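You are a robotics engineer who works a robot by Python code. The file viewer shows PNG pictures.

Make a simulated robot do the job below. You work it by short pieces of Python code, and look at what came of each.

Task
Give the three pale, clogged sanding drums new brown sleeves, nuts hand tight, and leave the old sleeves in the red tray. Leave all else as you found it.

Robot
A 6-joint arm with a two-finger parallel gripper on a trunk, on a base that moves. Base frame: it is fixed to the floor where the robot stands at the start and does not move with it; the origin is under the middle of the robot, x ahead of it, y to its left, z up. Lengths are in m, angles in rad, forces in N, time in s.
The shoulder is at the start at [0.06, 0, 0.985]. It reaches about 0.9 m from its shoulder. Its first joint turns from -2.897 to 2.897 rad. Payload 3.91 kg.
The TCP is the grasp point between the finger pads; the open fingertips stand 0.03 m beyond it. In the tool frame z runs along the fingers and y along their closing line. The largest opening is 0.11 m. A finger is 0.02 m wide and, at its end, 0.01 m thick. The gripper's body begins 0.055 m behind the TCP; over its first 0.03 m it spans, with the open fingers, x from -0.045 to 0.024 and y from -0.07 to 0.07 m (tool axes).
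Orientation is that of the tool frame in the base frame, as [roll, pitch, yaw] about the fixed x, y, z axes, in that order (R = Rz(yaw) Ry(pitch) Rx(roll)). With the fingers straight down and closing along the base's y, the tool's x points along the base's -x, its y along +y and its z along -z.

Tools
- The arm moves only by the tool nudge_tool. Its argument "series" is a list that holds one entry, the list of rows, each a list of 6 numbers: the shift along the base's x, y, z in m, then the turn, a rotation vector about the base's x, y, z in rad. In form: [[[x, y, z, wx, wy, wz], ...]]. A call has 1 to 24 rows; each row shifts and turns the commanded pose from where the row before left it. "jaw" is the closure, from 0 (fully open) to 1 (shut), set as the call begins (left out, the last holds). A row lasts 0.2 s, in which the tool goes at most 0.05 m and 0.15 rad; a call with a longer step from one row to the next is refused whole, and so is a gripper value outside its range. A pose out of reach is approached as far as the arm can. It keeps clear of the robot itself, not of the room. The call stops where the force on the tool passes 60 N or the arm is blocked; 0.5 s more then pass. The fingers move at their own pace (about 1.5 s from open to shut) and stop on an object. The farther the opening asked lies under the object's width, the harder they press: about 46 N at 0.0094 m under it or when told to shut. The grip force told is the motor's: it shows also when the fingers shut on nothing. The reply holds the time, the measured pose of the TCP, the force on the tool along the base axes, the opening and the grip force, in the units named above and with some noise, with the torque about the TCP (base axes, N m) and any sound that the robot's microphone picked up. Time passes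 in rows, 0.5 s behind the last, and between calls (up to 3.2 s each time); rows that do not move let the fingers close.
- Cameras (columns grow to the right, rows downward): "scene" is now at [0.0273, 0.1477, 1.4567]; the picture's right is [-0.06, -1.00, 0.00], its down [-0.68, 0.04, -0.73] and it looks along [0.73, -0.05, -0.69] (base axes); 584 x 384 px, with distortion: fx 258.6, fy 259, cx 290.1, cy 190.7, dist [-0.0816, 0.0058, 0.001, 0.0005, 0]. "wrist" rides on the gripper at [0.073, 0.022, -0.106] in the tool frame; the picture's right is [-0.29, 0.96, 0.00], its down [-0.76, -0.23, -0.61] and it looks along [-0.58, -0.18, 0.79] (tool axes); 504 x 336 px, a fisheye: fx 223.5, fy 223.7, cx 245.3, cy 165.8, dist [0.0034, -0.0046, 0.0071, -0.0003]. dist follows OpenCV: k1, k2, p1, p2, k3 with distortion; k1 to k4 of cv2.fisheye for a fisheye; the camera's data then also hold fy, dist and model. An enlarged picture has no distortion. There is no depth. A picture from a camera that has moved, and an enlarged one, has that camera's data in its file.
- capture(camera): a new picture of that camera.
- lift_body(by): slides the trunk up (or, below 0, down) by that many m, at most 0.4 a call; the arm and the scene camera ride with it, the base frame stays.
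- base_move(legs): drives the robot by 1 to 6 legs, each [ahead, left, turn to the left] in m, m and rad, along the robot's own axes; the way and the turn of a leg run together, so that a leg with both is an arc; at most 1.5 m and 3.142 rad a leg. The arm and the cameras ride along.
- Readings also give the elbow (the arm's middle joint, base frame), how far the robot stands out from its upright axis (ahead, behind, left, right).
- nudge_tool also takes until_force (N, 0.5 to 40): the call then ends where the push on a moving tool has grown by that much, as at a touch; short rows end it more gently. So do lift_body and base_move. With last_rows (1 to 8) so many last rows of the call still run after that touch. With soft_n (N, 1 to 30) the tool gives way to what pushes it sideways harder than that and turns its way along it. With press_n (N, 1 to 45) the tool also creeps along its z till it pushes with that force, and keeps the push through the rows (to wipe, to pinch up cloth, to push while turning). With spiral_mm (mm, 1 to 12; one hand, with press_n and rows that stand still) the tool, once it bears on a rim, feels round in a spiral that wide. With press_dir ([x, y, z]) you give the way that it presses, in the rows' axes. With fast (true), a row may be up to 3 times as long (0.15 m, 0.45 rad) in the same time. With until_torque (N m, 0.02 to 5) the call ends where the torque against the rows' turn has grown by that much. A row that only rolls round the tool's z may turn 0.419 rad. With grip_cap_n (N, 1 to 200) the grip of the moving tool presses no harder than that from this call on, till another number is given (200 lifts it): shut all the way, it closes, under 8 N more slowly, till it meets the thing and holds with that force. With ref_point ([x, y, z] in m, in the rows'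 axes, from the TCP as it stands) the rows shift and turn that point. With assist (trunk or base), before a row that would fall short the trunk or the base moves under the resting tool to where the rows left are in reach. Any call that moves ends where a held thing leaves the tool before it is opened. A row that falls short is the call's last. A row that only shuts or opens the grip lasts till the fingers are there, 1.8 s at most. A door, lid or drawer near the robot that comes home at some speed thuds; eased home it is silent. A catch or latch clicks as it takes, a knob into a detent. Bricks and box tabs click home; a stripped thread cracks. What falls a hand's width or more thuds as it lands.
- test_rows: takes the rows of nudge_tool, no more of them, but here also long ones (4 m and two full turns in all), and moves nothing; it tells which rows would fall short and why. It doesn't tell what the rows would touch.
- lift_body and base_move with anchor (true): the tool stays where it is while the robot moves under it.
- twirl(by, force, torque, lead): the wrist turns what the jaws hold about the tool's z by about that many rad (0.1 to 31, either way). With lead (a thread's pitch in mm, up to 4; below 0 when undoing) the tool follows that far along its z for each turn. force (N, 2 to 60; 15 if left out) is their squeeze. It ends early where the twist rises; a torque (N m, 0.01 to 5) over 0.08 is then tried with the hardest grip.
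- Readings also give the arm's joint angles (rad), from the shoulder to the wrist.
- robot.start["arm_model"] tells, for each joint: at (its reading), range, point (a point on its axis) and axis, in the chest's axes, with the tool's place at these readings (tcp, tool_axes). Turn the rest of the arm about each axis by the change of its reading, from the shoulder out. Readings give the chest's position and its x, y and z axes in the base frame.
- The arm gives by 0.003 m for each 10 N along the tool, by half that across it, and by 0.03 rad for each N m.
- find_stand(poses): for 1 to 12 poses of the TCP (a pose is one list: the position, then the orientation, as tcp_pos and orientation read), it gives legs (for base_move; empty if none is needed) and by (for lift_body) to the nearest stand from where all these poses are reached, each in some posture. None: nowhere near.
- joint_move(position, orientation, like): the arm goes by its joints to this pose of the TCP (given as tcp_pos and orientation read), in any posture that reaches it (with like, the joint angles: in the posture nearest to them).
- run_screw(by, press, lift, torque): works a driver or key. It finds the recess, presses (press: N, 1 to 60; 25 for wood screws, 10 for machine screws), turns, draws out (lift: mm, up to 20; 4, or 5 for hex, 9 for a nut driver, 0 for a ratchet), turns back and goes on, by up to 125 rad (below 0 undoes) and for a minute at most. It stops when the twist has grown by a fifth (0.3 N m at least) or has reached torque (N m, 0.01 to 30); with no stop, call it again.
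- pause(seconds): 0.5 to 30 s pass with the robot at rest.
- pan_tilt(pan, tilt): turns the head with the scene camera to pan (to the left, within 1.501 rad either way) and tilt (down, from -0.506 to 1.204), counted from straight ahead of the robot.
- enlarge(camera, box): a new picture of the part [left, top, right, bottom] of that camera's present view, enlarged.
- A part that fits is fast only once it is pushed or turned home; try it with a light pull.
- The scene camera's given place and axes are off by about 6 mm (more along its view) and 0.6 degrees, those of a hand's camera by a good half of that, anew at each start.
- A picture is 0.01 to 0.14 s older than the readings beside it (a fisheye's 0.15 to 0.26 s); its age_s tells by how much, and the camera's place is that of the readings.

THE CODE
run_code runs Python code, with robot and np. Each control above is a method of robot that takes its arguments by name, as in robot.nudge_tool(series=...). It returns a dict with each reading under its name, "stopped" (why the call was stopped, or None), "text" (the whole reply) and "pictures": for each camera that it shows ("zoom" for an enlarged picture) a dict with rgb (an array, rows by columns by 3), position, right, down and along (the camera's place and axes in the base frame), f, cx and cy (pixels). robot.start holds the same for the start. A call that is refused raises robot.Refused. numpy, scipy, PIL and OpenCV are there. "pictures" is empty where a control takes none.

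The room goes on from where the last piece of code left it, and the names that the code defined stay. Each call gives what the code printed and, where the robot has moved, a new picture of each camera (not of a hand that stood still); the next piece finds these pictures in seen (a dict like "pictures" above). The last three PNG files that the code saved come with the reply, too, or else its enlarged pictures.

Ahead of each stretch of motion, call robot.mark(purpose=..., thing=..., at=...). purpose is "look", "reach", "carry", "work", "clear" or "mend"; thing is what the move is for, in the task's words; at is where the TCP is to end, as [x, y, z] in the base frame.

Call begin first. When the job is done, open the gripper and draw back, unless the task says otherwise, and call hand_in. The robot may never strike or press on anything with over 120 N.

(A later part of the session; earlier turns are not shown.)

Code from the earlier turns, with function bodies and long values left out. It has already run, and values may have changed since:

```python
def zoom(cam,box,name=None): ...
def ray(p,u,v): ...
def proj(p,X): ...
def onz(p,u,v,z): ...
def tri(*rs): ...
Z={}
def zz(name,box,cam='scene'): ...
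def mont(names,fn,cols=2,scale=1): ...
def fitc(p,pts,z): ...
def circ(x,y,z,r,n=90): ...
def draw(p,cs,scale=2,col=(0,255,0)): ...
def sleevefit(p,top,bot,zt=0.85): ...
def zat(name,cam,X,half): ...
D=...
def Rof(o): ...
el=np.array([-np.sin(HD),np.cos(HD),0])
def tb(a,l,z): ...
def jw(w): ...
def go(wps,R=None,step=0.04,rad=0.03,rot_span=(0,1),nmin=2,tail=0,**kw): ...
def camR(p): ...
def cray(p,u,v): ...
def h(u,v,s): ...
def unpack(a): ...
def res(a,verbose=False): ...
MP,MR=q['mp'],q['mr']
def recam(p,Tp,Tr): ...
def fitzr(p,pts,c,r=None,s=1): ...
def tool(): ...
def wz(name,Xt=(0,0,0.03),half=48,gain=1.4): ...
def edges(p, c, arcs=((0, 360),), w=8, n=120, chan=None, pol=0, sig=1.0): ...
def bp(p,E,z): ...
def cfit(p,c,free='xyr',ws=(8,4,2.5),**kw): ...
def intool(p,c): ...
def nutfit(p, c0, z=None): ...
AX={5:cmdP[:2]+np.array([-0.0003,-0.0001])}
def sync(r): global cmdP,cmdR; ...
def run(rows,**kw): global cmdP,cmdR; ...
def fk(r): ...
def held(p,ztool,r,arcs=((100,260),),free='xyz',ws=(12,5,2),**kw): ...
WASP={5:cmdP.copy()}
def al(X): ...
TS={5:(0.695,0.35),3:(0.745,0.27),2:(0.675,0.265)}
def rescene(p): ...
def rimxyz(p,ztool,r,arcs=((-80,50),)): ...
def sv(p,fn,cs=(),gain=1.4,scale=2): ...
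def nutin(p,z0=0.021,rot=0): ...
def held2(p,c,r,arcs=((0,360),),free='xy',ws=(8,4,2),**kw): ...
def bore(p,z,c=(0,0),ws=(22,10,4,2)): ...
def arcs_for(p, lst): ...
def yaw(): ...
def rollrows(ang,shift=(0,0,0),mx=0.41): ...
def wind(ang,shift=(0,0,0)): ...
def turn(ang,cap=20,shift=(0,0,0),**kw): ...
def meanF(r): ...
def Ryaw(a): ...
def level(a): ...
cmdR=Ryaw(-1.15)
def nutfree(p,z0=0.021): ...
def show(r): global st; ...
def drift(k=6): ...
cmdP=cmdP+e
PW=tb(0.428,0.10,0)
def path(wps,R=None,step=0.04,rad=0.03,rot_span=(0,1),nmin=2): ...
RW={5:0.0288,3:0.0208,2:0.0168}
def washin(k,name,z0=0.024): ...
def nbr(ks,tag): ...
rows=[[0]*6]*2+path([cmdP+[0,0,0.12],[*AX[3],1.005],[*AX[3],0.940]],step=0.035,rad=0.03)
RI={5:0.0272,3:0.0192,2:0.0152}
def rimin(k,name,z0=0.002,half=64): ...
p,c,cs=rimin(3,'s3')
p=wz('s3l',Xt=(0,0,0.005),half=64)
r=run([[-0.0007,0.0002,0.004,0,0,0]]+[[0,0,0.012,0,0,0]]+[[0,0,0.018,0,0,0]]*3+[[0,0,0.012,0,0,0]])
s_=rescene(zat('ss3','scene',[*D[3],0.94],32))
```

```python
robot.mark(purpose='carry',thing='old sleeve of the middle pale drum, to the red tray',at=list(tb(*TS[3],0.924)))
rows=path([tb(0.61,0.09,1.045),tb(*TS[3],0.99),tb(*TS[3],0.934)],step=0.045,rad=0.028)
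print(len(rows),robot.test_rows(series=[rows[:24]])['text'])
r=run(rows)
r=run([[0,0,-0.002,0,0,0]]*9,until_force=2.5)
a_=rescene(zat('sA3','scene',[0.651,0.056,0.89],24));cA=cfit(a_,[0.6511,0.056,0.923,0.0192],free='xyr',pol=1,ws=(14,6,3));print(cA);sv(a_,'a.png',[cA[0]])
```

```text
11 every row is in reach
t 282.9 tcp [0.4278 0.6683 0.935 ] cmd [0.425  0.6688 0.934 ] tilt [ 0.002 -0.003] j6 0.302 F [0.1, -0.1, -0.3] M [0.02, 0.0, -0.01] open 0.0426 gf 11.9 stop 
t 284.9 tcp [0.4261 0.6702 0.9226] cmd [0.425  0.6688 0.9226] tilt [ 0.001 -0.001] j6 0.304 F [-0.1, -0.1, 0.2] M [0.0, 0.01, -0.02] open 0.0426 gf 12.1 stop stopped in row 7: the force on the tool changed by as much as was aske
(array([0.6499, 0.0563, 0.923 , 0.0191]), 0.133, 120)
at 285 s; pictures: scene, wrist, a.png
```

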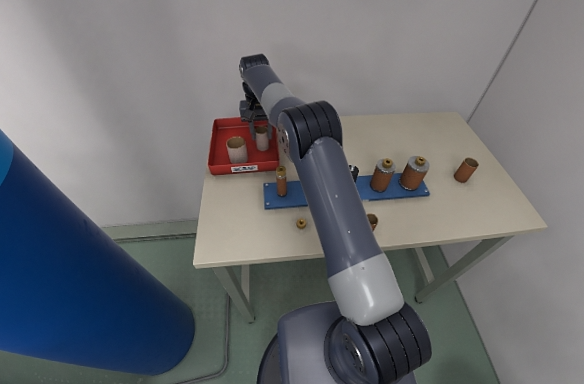

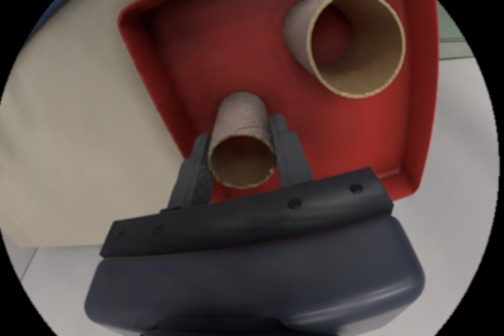

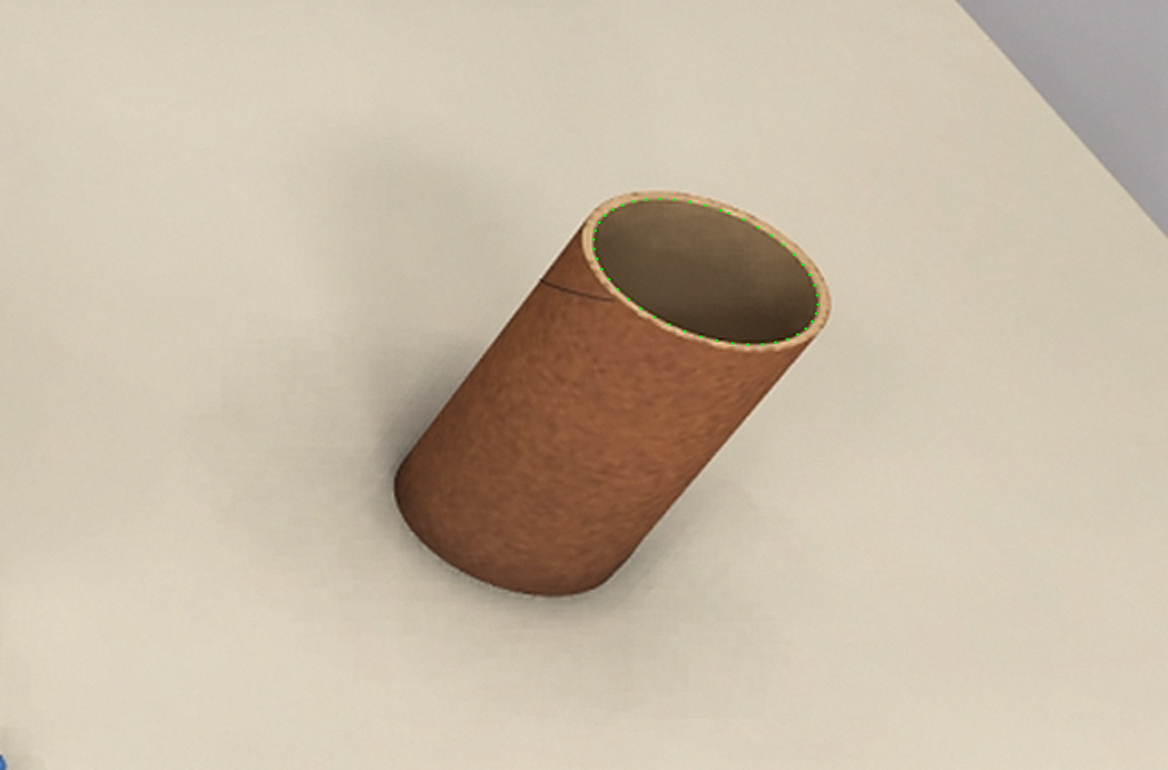

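```python
SA=np.array([0.6508,0.0562])
robot.mark(purpose='reach',thing='middle-sized new brown sleeve',at=[*SA,0.923])
rows=[[0]*6]*2+path([cmdP+[0,0,0.068],tb(0.64,-0.05,1.02),[*SA,1.0],[*SA,0.923]],step=0.049,rad=0.028)
print(len(rows),robot.test_rows(series=[rows[:24]])['text'])
r=run(rows+[[0]*6]*2 if len(rows)<=22 else rows,jaw=jw(0.062))
p,c,cs=rimin(3,'n3');sv(p,'a.png',cs)
```

```text
20 every row is in reach
t 290.2 tcp [0.6531 0.0562 0.9266] cmd [0.6508 0.0562 0.923 ] tilt [-0.001 -0.002] j6 -0.778 F [0.01, 0.16, -0.17] M [0.03, -0.03, 0.02] open 0.0617 gf 0.0 stop 
outer (array([ 0.001 , -0.0009,  0.0031]), np.float64(0.020999999999999998), (0.003, 50)) inner (array([ 0.0004, -0.001 ,  0.0041]), np.float64(0.0192), (0.045, 120))
at 290 s; pictures: scene, wrist, a.png
```

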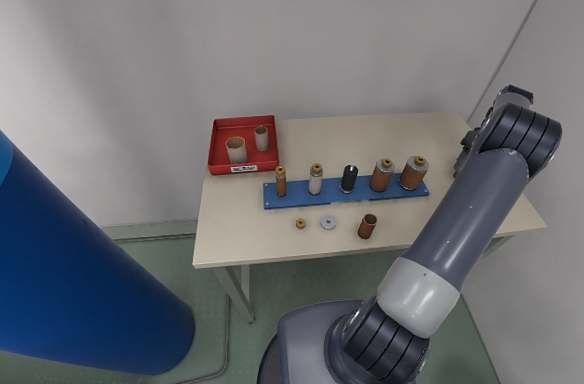

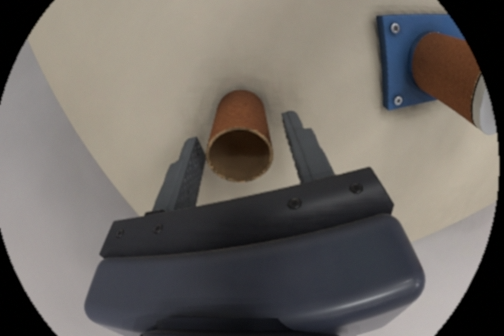

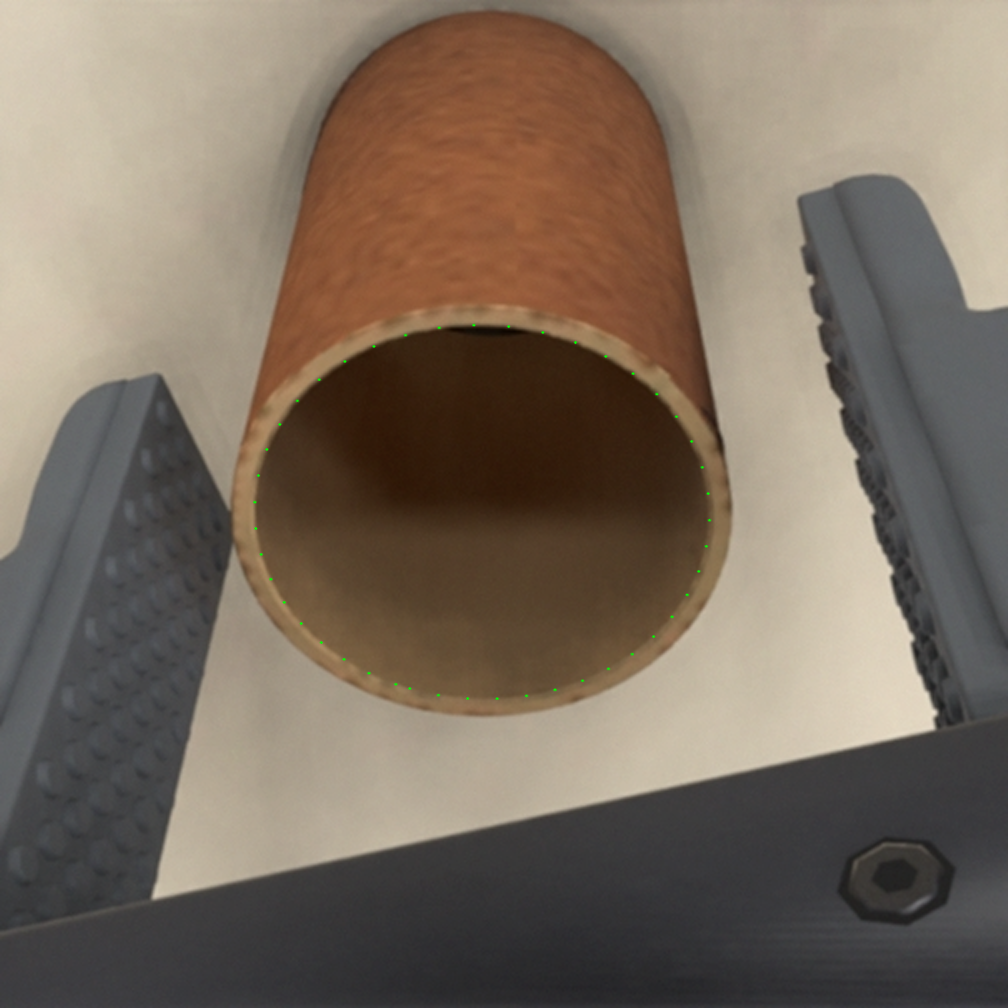

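```python
d=cmdR@np.array([0.0005,-0.0012,0.0015])
r=run([[*d,0,0,0]]+[[0]*6]*4,jaw=1.0,grip_cap_n=15)
cmdP[2]+=0.0012
p=wz('n3g',Xt=(0,0,0.005),half=64);o=held(p,0.002,RI[3],((0,360),),free='xyz',ws=(8,4,2),pol=1);print(o)
robot.mark(purpose='carry',thing='middle-sized new brown sleeve, onto its drum',at=[*AX[3],0.940])
rows=path([cmdP+[0,0,0.128],[*AX[3],1.052],[*AX[3],1.018]],step=0.045,rad=0.05)
print(len(rows),robot.test_rows(series=[rows[:24]])['text'])
r=run(rows+[[0]*6]*3)
p=wz('i3',Xt=(0,0,0.04),half=64);sv(p,'a.png',gain=1.7)
s_=rescene(zat('si3','scene',[*D[3],0.94],24));sv(s_,'b.png',gain=1.5)
Tp,Tr=p['tool'];zb=o[0][2]+0.07
print('sleeve top',held(p,o[0][2],RI[3],((0,360),),free='xy',ws=(8,4,2),pol=1))
print('sleeve low outer',held(p,zb,0.021,((-70,40),),free='xy',ws=(6,3,2)))
print('core foot',held(p,Tp[2]-0.868,0.0187,((-90,60),),free='xyr',ws=(8,3,2),pol=1))
```

```text
t 291.7 tcp [0.6522 0.0562 0.9229] cmd [0.6511 0.0549 0.9215] tilt [-0.     0.002] j6 -0.782 F [-0.14, 0.19, 0.16] M [0.01, -0.03, 0.0] open 0.0426 gf 10.1 stop 
(array([0.0003, 0.0002, 0.0024]), np.float64(0.0192), (0.045, 120))
14 every row is in reach
t 295.9 tcp [0.4078 0.3469 1.0186] cmd [0.4049 0.3468 1.018 ] tilt [ 0.003 -0.002] j6 -0.115 F [0.15, 0.05, -0.38] M [-0.01, 0.0, 0.01] open 0.0421 gf 13.1 stop 
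sleeve top (array([-0.0006,  0.0004,  0.0024]), np.float64(0.0192), (0.122, 114))
sleeve low outer (array([0.0001, 0.0001, 0.0724]), np.float64(0.021), (0.056, 37))
core foot (array([-0.0011, -0.0003,  0.15  ]), np.float64(0.019254525599460774), (0.013, 50))
at 296 s; pictures: scene, wrist, a.png, b.png
```

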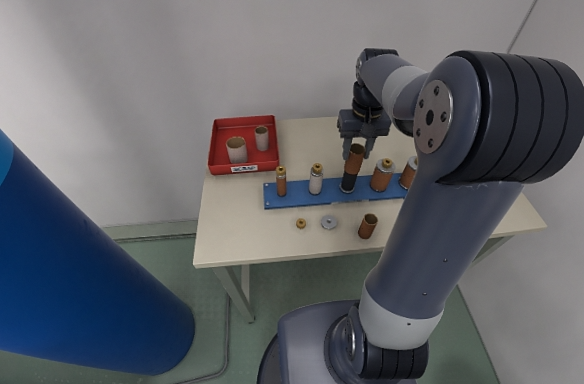

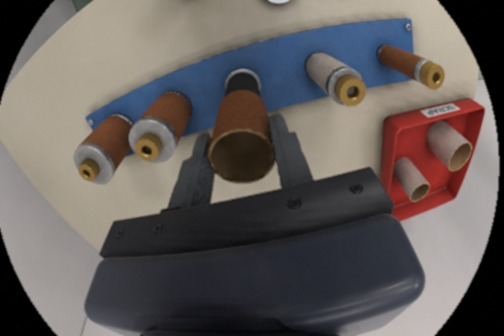

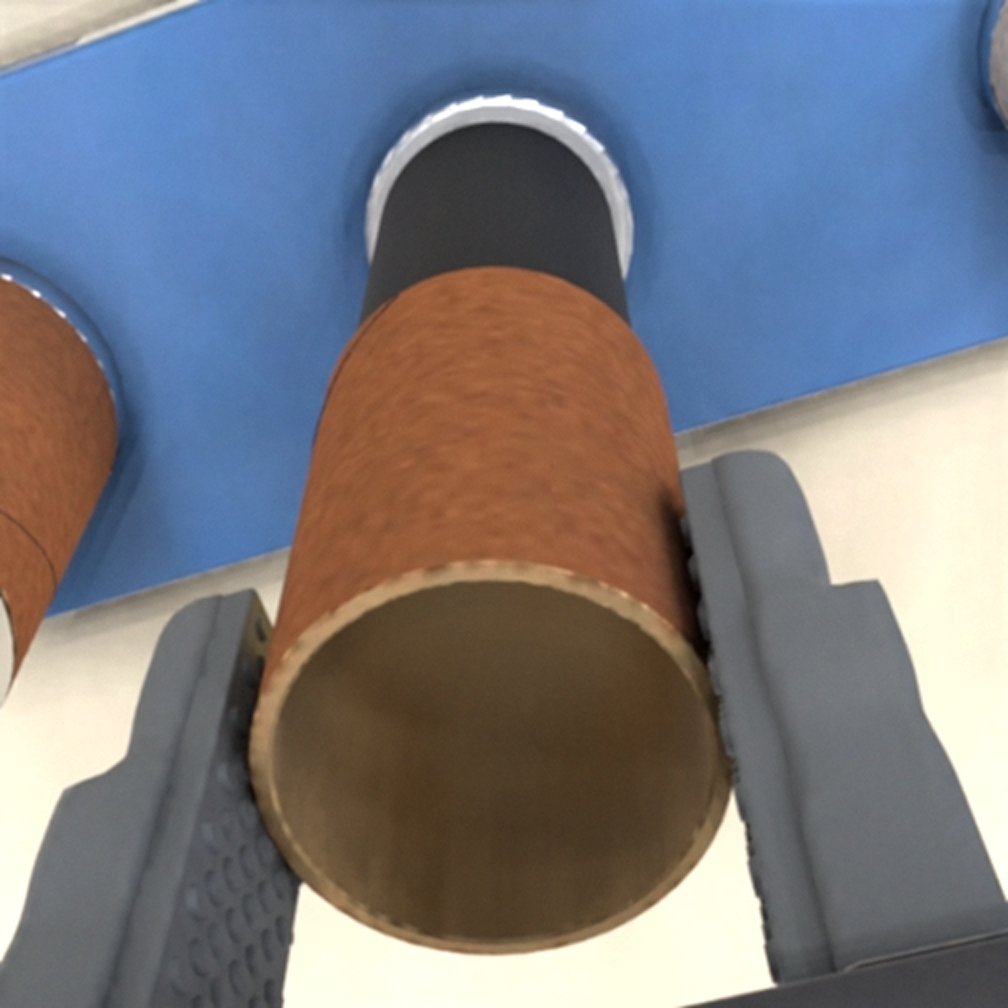

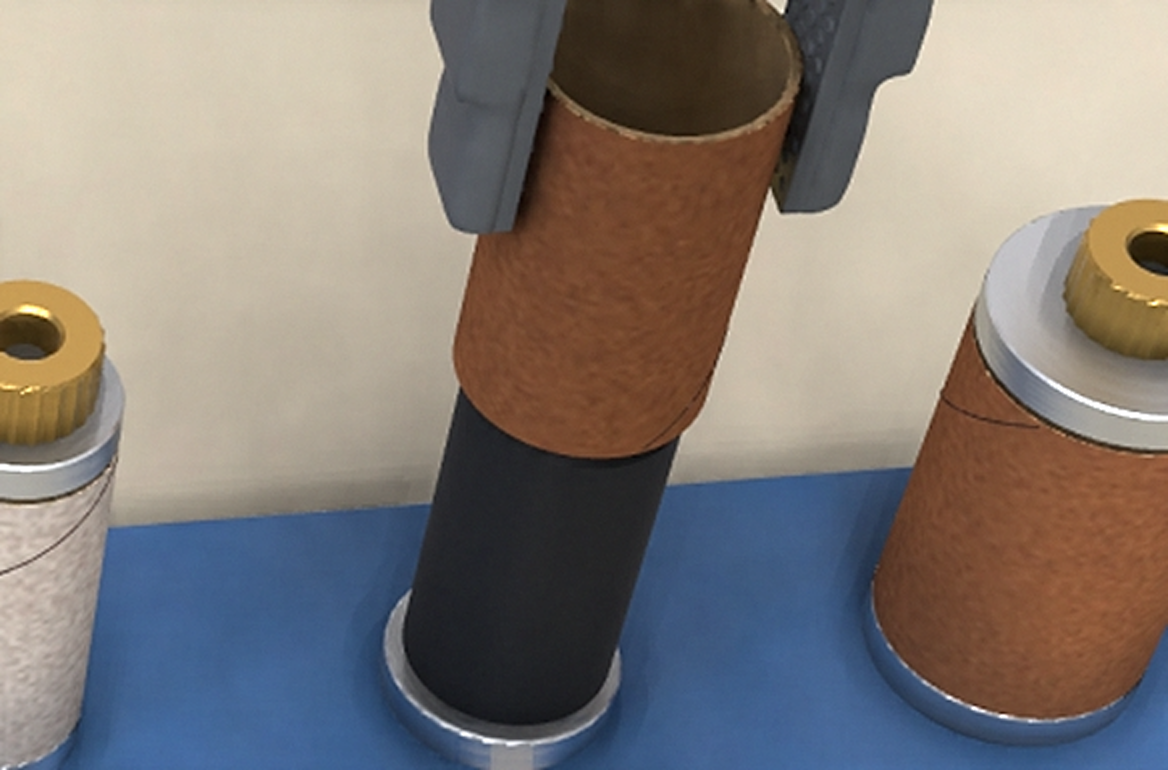

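```python
robot.mark(purpose='work',thing='middle-sized new brown sleeve (slide onto its drum)',at=[*AX[3],0.940])
d=cmdR@np.array([-0.0005,-0.0002,0.002])
rows=[[*d,0,0,0]]+[[0,0,-0.003,0,0,0]]*3+[[0,0,-0.005,0,0,0]]*12+[[0,0,-0.002,0,0,0]]*7
r=run(rows,until_force=6)
p=wz('i3b',Xt=(0,0,0.005),half=64);sv(p,'a.png',gain=1.4)
s_=rescene(zat('si3b','scene',[*D[3],0.92],24));sv(s_,'b.png',gain=1.5)
```

```text
t 298.8 tcp [0.4068 0.3488 0.9746] cmd [0.4054 0.3469 0.9746] tilt [ 0.001 -0.003] j6 -0.113 F [-1.1, -1.3, -1.2] M [-0.03, 0.02, -0.03] open 0.0418 gf 12.4 stop stopped in row 12: the force on the tool changed by as much as was ask
at 299 s; pictures: scene, wrist, a.png, b.png
```

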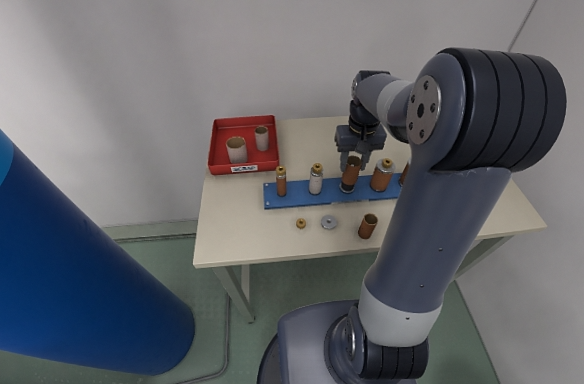

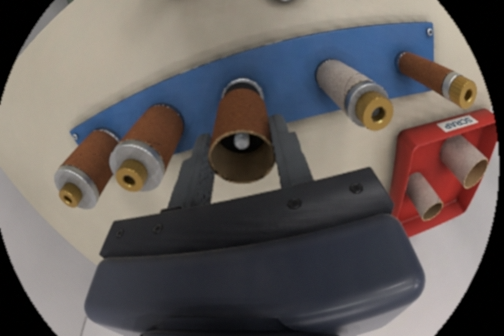

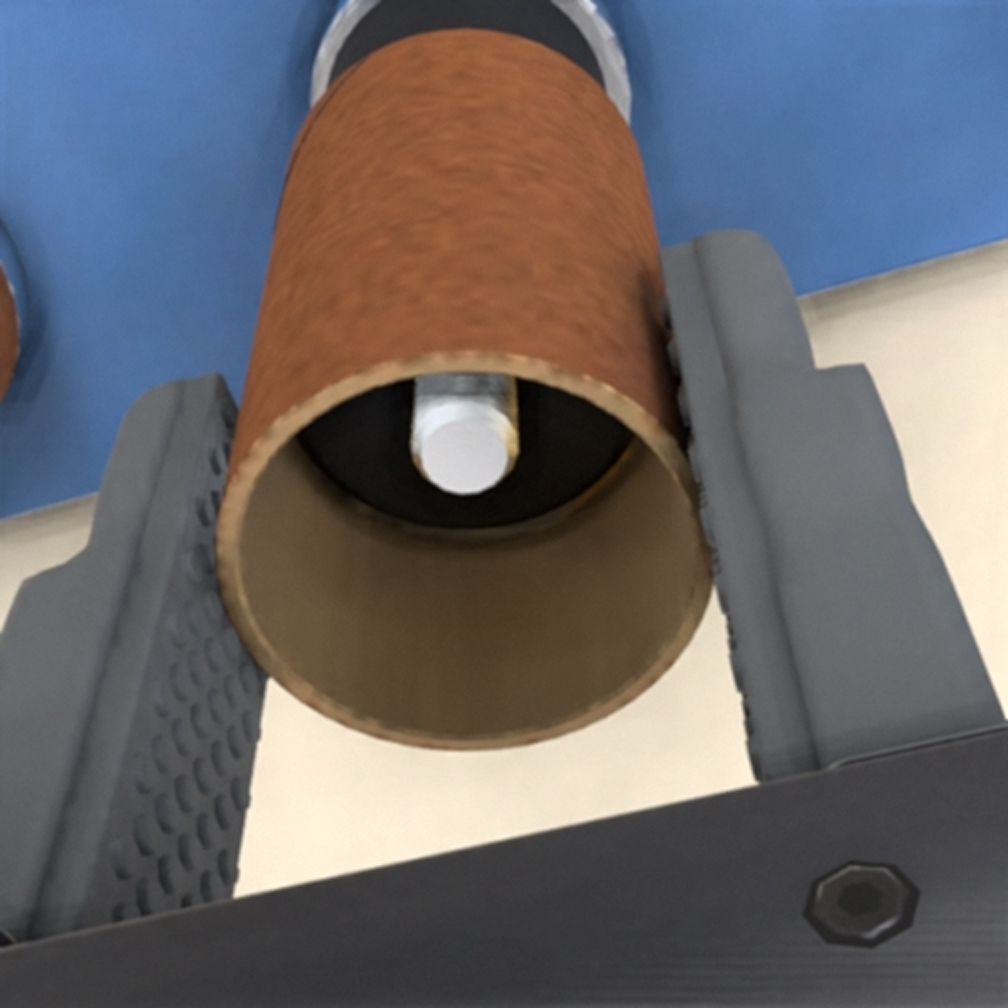

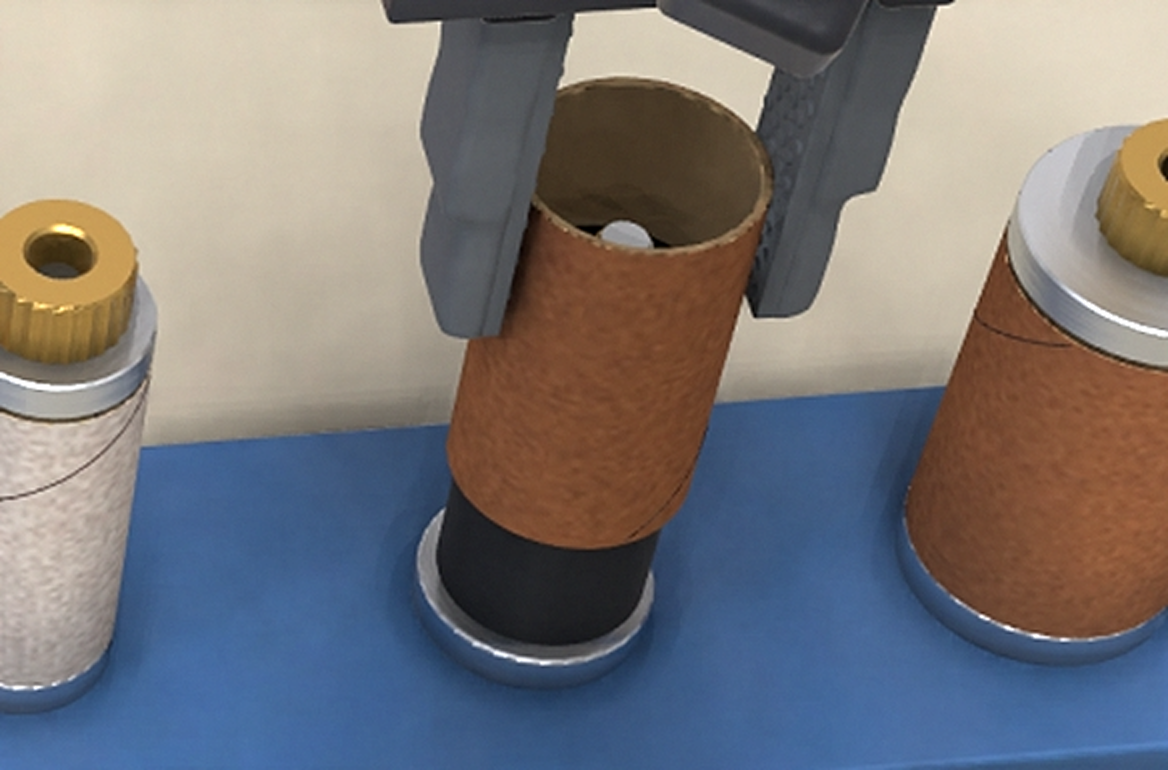

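```python
rows=[[-0.0006,-0.0006,-0.002,0,0,0]]+[[0,0,-0.005,0,0,0]]*5+[[0,0,-0.002,0,0,0]]*7
r=run(rows,until_force=8)
p=wz('i3c',Xt=(0,0,0.005),half=64);sv(p,'a.png',gain=1.4)
s_=rescene(zat('si3c','scene',[*D[3],0.92],24));sv(s_,'b.png',gain=1.5)
```

```text
t 301.8 tcp [0.4064 0.347  0.9437] cmd [0.4048 0.3463 0.9437] tilt [ 0.006 -0.001] j6 -0.112 F [-0.2, -0.6, 1.1] M [0.04, -0.02, -0.02] open 0.0418 gf 13.1 stop stopped in row 12: the force on the tool changed by as much as was ask
at 302 s; pictures: scene, wrist, a.png, b.png
```

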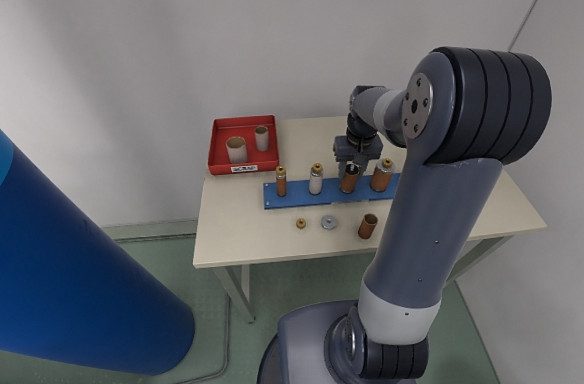

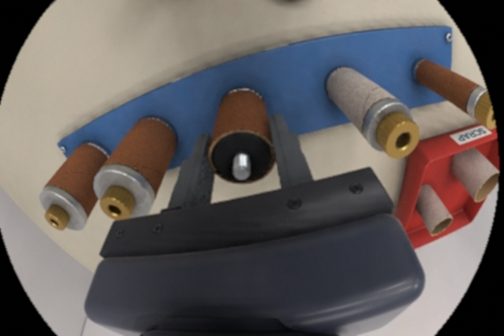

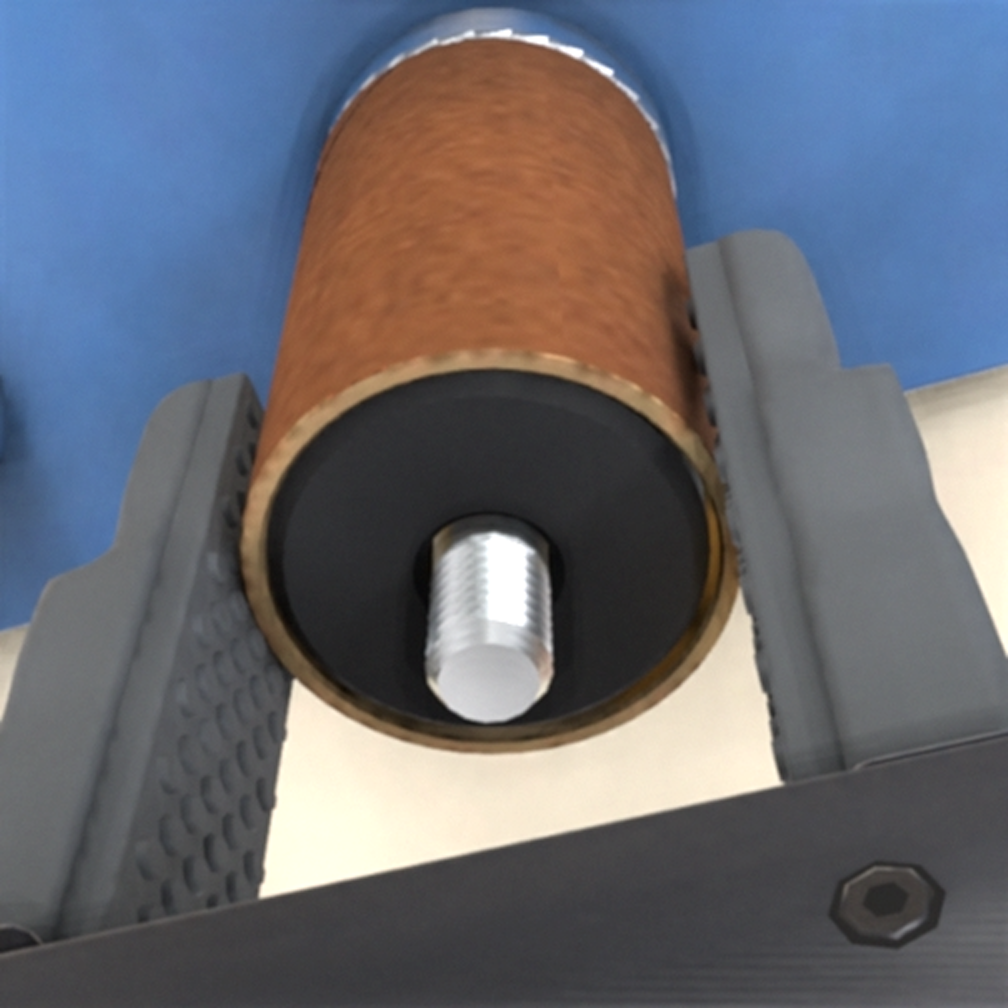

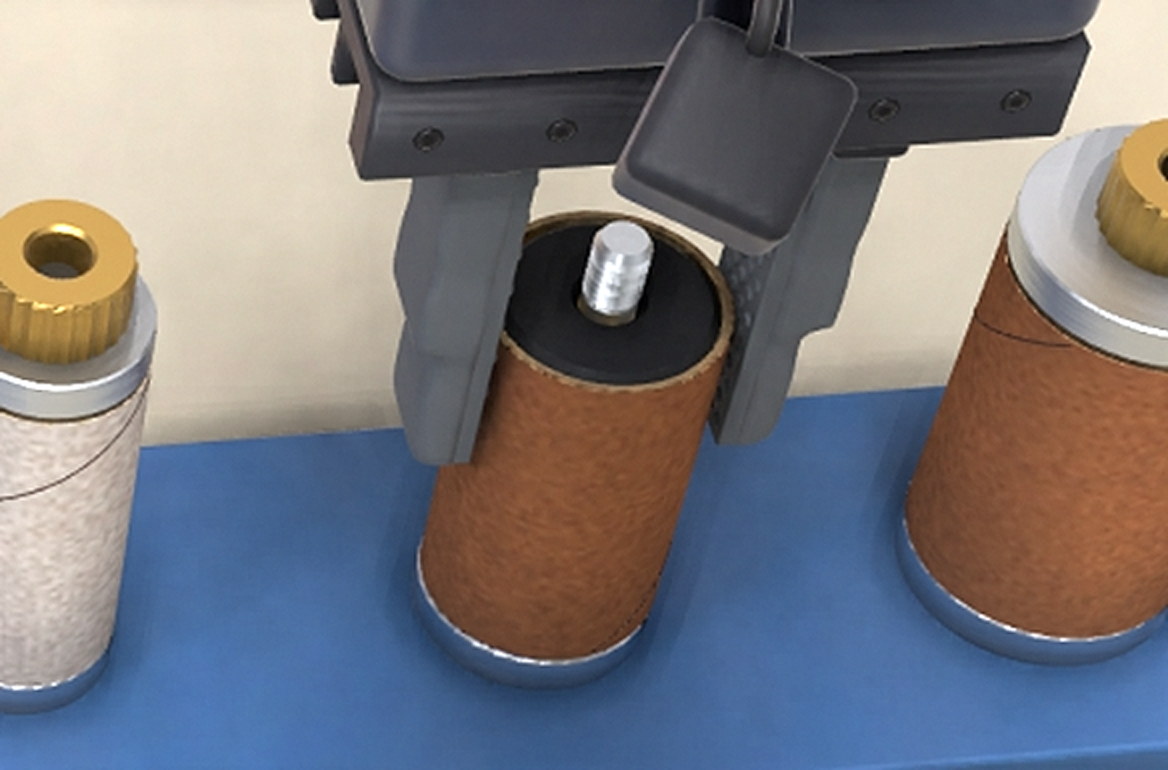

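```python
p=Z['i3c'];print('stud',held(p,0.0024-0.0165,0.0039,((0,360),),free='xyr',ws=(8,3,2)))
AX[3]=cmdP[:2].copy()
robot.mark(purpose='reach',thing='washer of the middle drum',at=list(WASP[3]))
rows=[[0]*6]*2+path([cmdP+[0,0,0.062],[*WASP[3][:2],0.995],WASP[3]+[0,0,0.004]],step=0.035,rad=0.02)
r=run(rows+[[0]*6]*2,jaw=jw(0.058))
p,c,cs=washin(3,'pw3b');print('hole',held2(p,c,0.0053,free='xyr',ws=(8,4,2)));sv(p,'a.png',cs)
```

```text
stud (array([ 0.0005,  0.0005, -0.0141]), np.float64(0.003908057241633456), (0.047, 120))
t 304.9 tcp [0.2794 0.3412 0.8861] cmd [0.2778 0.3406 0.8844] tilt [-0.001 -0.   ] j6 0.077 F [0.37, 0.03, -0.23] M [0.01, -0.01, 0.0] open 0.0576 gf 0.1 stop 
far arc (array([0.0041, 0.0005, 0.0247]), np.float64(0.0206), (0.004, 54))
all (array([0.0041, 0.0005, 0.0247]), np.float64(0.02057204960542486), (0.005, 94))
hole (array([0.0042, 0.0006, 0.0247]), np.float64(0.005235935711894883), (0.003, 120))
at 305 s; pictures: scene, wrist, a.png
```

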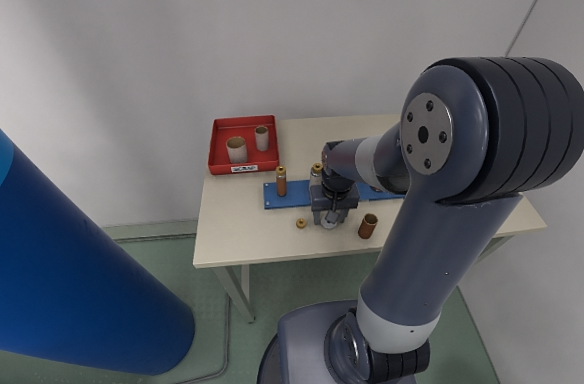

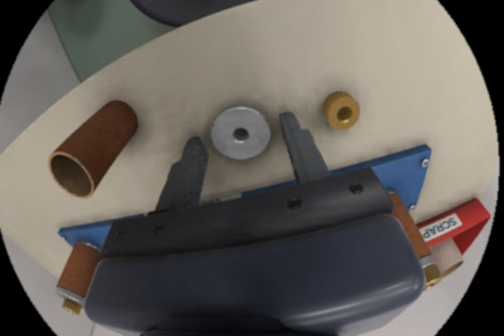

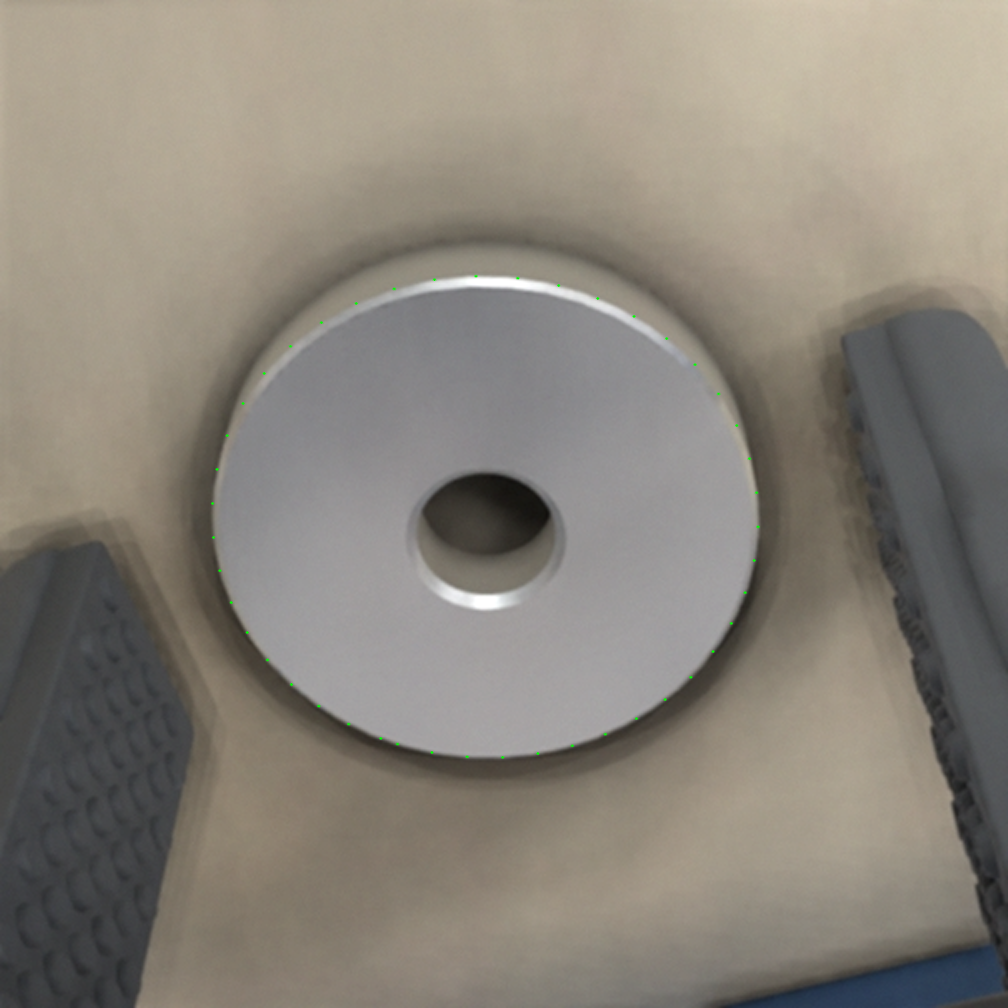

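```python
d=cmdR@np.array([0.0026,0.0001,0.003])
r=run([[*d/2,0,0,0]]*2+[[0]*6]*3,jaw=1.0,grip_cap_n=20)
def holez(p,c):
    o=held2(p,c,0.0053,free='xyr',ws=(10,4,2));Tp,Tr=p['tool'];cam=MP
    s=0.00532/o[1];return cam+(o[0]-cam)*s
p=wz('pw3c',half=52);HW=holez(p,[0.0004,0,0.0238]);print('held washer',HW)
robot.mark(purpose='carry',thing='washer of the middle drum, onto its stud',at=[*AX[3],0.972])
rows=path([cmdP+[0,0,0.124],[*AX[3],1.005],[*AX[3],0.992]],step=0.035,rad=0.03)
r=run(rows+[[0]*6]*3)
p=wz('iw3',half=52);sv(p,'a.png')
print('hole',holez(p,HW))
o=held(p,0.051,RI[3],((-80,50),),free='xyz',ws=(12,5,2),pol=1);print('rim',o,held(p,0.051,RI[3],((-80,50),),free='xy',ws=(12,5,2),pol=1))
s_=rescene(zat('siw3','scene',[*D[3],0.95],22));sv(s_,'b.png',gain=1.5)
```

```text
t 306.4 tcp [0.2775 0.3403 0.8818] cmd [0.2757 0.3391 0.8814] tilt [ 0.    -0.002] j6 0.079 F [-0.31, -0.02, 0.61] M [0.01, -0.03, -0.01] open 0.042 gf 17.4 stop 
held washer [-0.0002  0.0004  0.0232]
t 309.0 tcp [0.4058 0.347  0.9919] cmd [0.4048 0.3463 0.992 ] tilt [ 0.    -0.002] j6 -0.115 F [0.05, 0.0, -0.5] M [-0.01, 0.02, -0.01] open 0.042 gf 17.2 stop 
hole [0.0002 0.0005 0.0227]
rim (array([0.0015, 0.0002, 0.0474]), np.float64(0.0192), (0.038, 41)) (array([ 0.0003, -0.0004,  0.051 ]), np.float64(0.0192), (0.041, 41))
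at 309 s; pictures: scene, wrist, a.png, b.png
```

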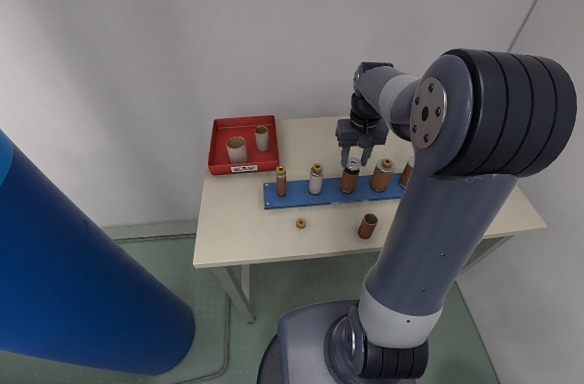

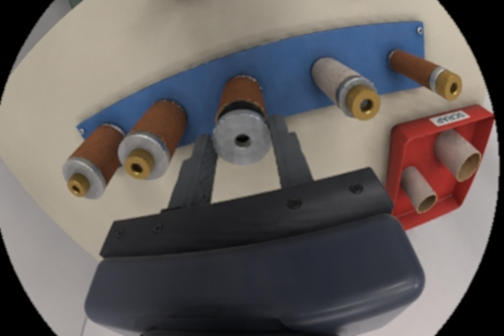

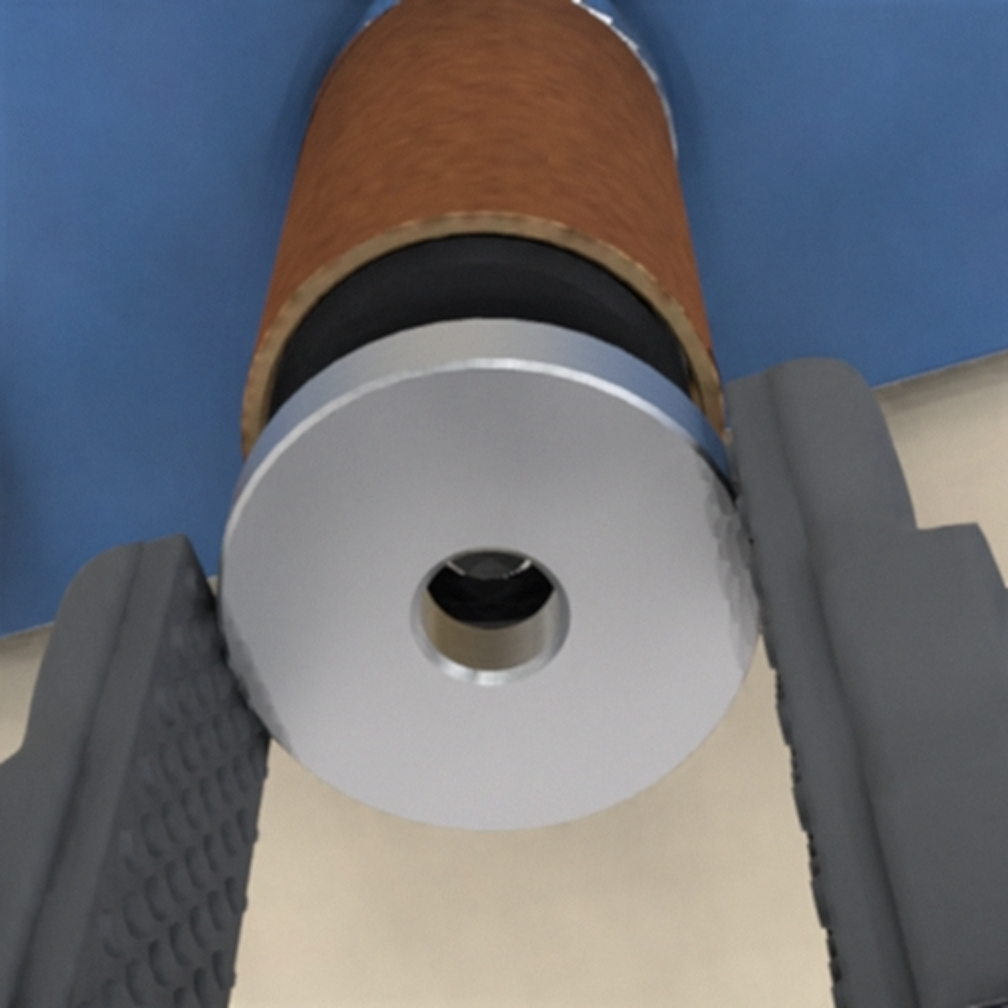

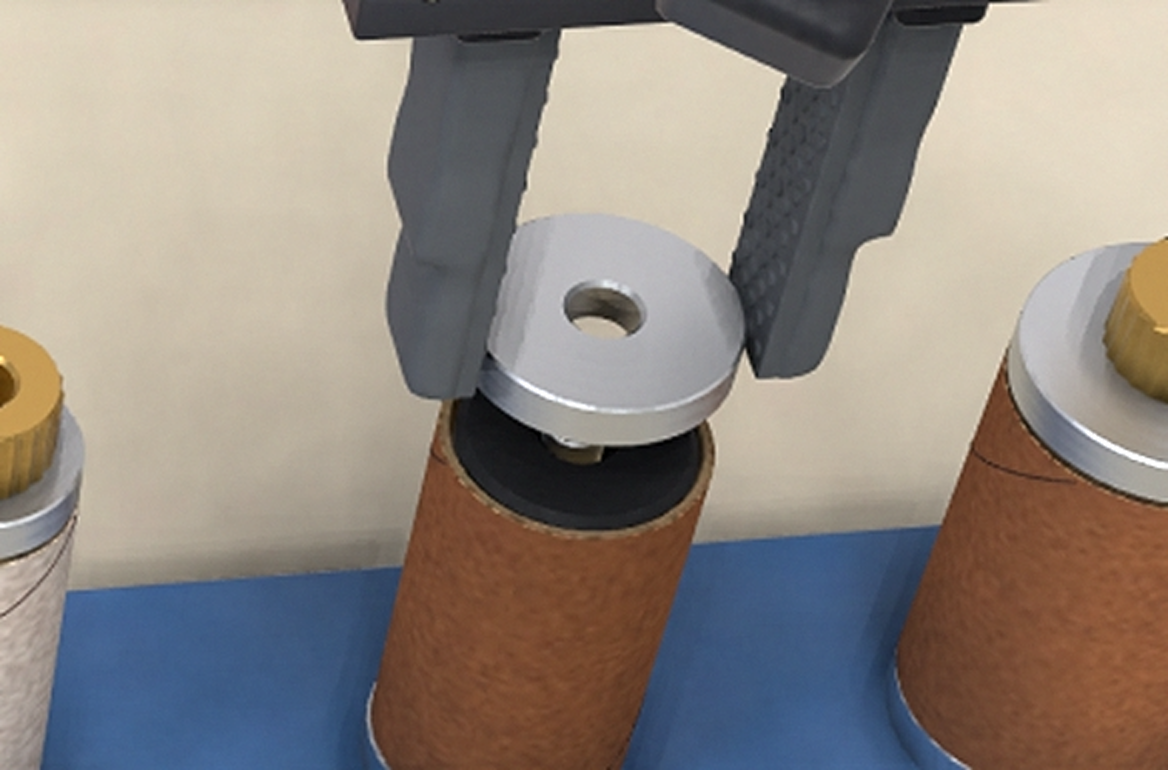

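```python
d=cmdR@np.array([0.0004,-0.0002,0.002])
r=run([[*d,0,0,0]]+[[0,0,-0.003,0,0,0]]*4+[[0,0,-0.002,0,0,0]]*7,until_force=5)
p=wz('iw3b',half=52);sv(p,'a.png')
s_=rescene(zat('siw3b','scene',[*D[3],0.95],22));sv(s_,'b.png',gain=1.5)
```

```text
t 311.2 tcp [0.4054 0.3459 0.9753] cmd [0.4046 0.3459 0.9753] tilt [-0.003 -0.001] j6 -0.119 F [-0.9, 2.3, 0.5] M [0.03, 0.07, -0.03] open 0.042 gf 17.6 stop stopped in row 8: the force on the tool changed by as much as was aske
at 311 s; pictures: scene, wrist, a.png, b.png
```

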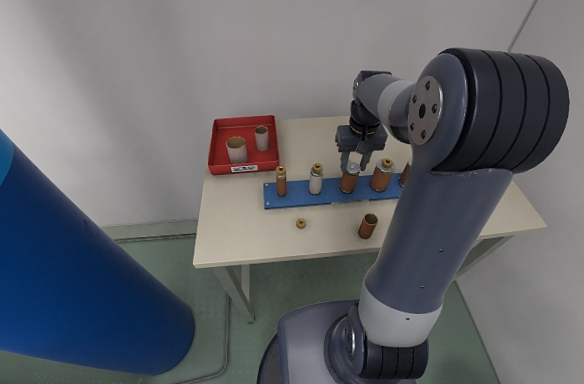

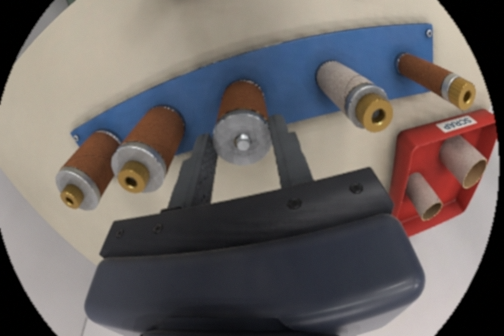

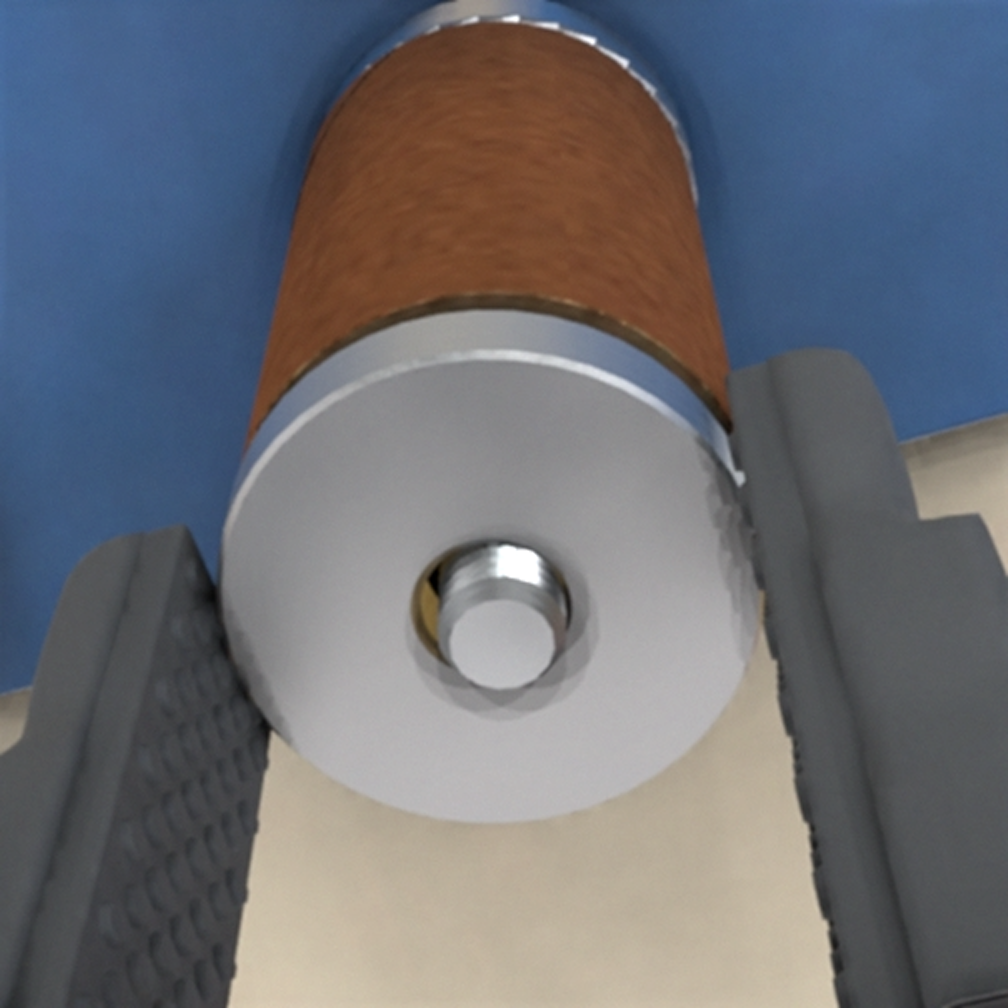

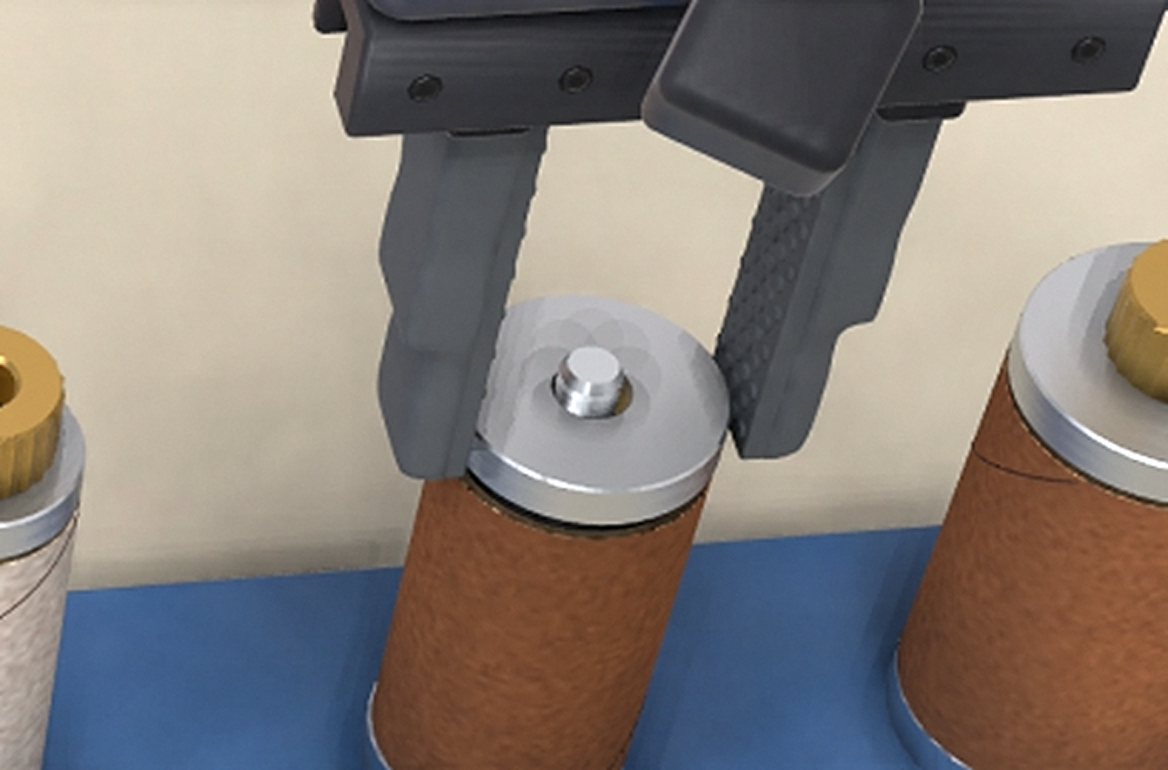

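```python
d=0.0009*el+[0,0,-0.0008]
r=run([[*d,0,0,0]]+[[0,0,-0.001,0,0,0]]*5,until_force=5)
AX[3]=cmdP[:2].copy()
s_=rescene(zat('siw3c','scene',[*D[3],0.95],22));sv(s_,'b.png',gain=1.5)
```

```text
t 312.8 tcp [0.4058 0.3462 0.9744] cmd [0.4045 0.3461 0.9752] tilt [-0.003 -0.001] j6 -0.117 F [0.0, -0.8, 1.2] M [-0.03, 0.05, 0.01] open 0.042 gf 17.0 stop stopped in row 5: the force on the tool changed by as much as was aske
at 313 s; pictures: scene, wrist, b.png
```

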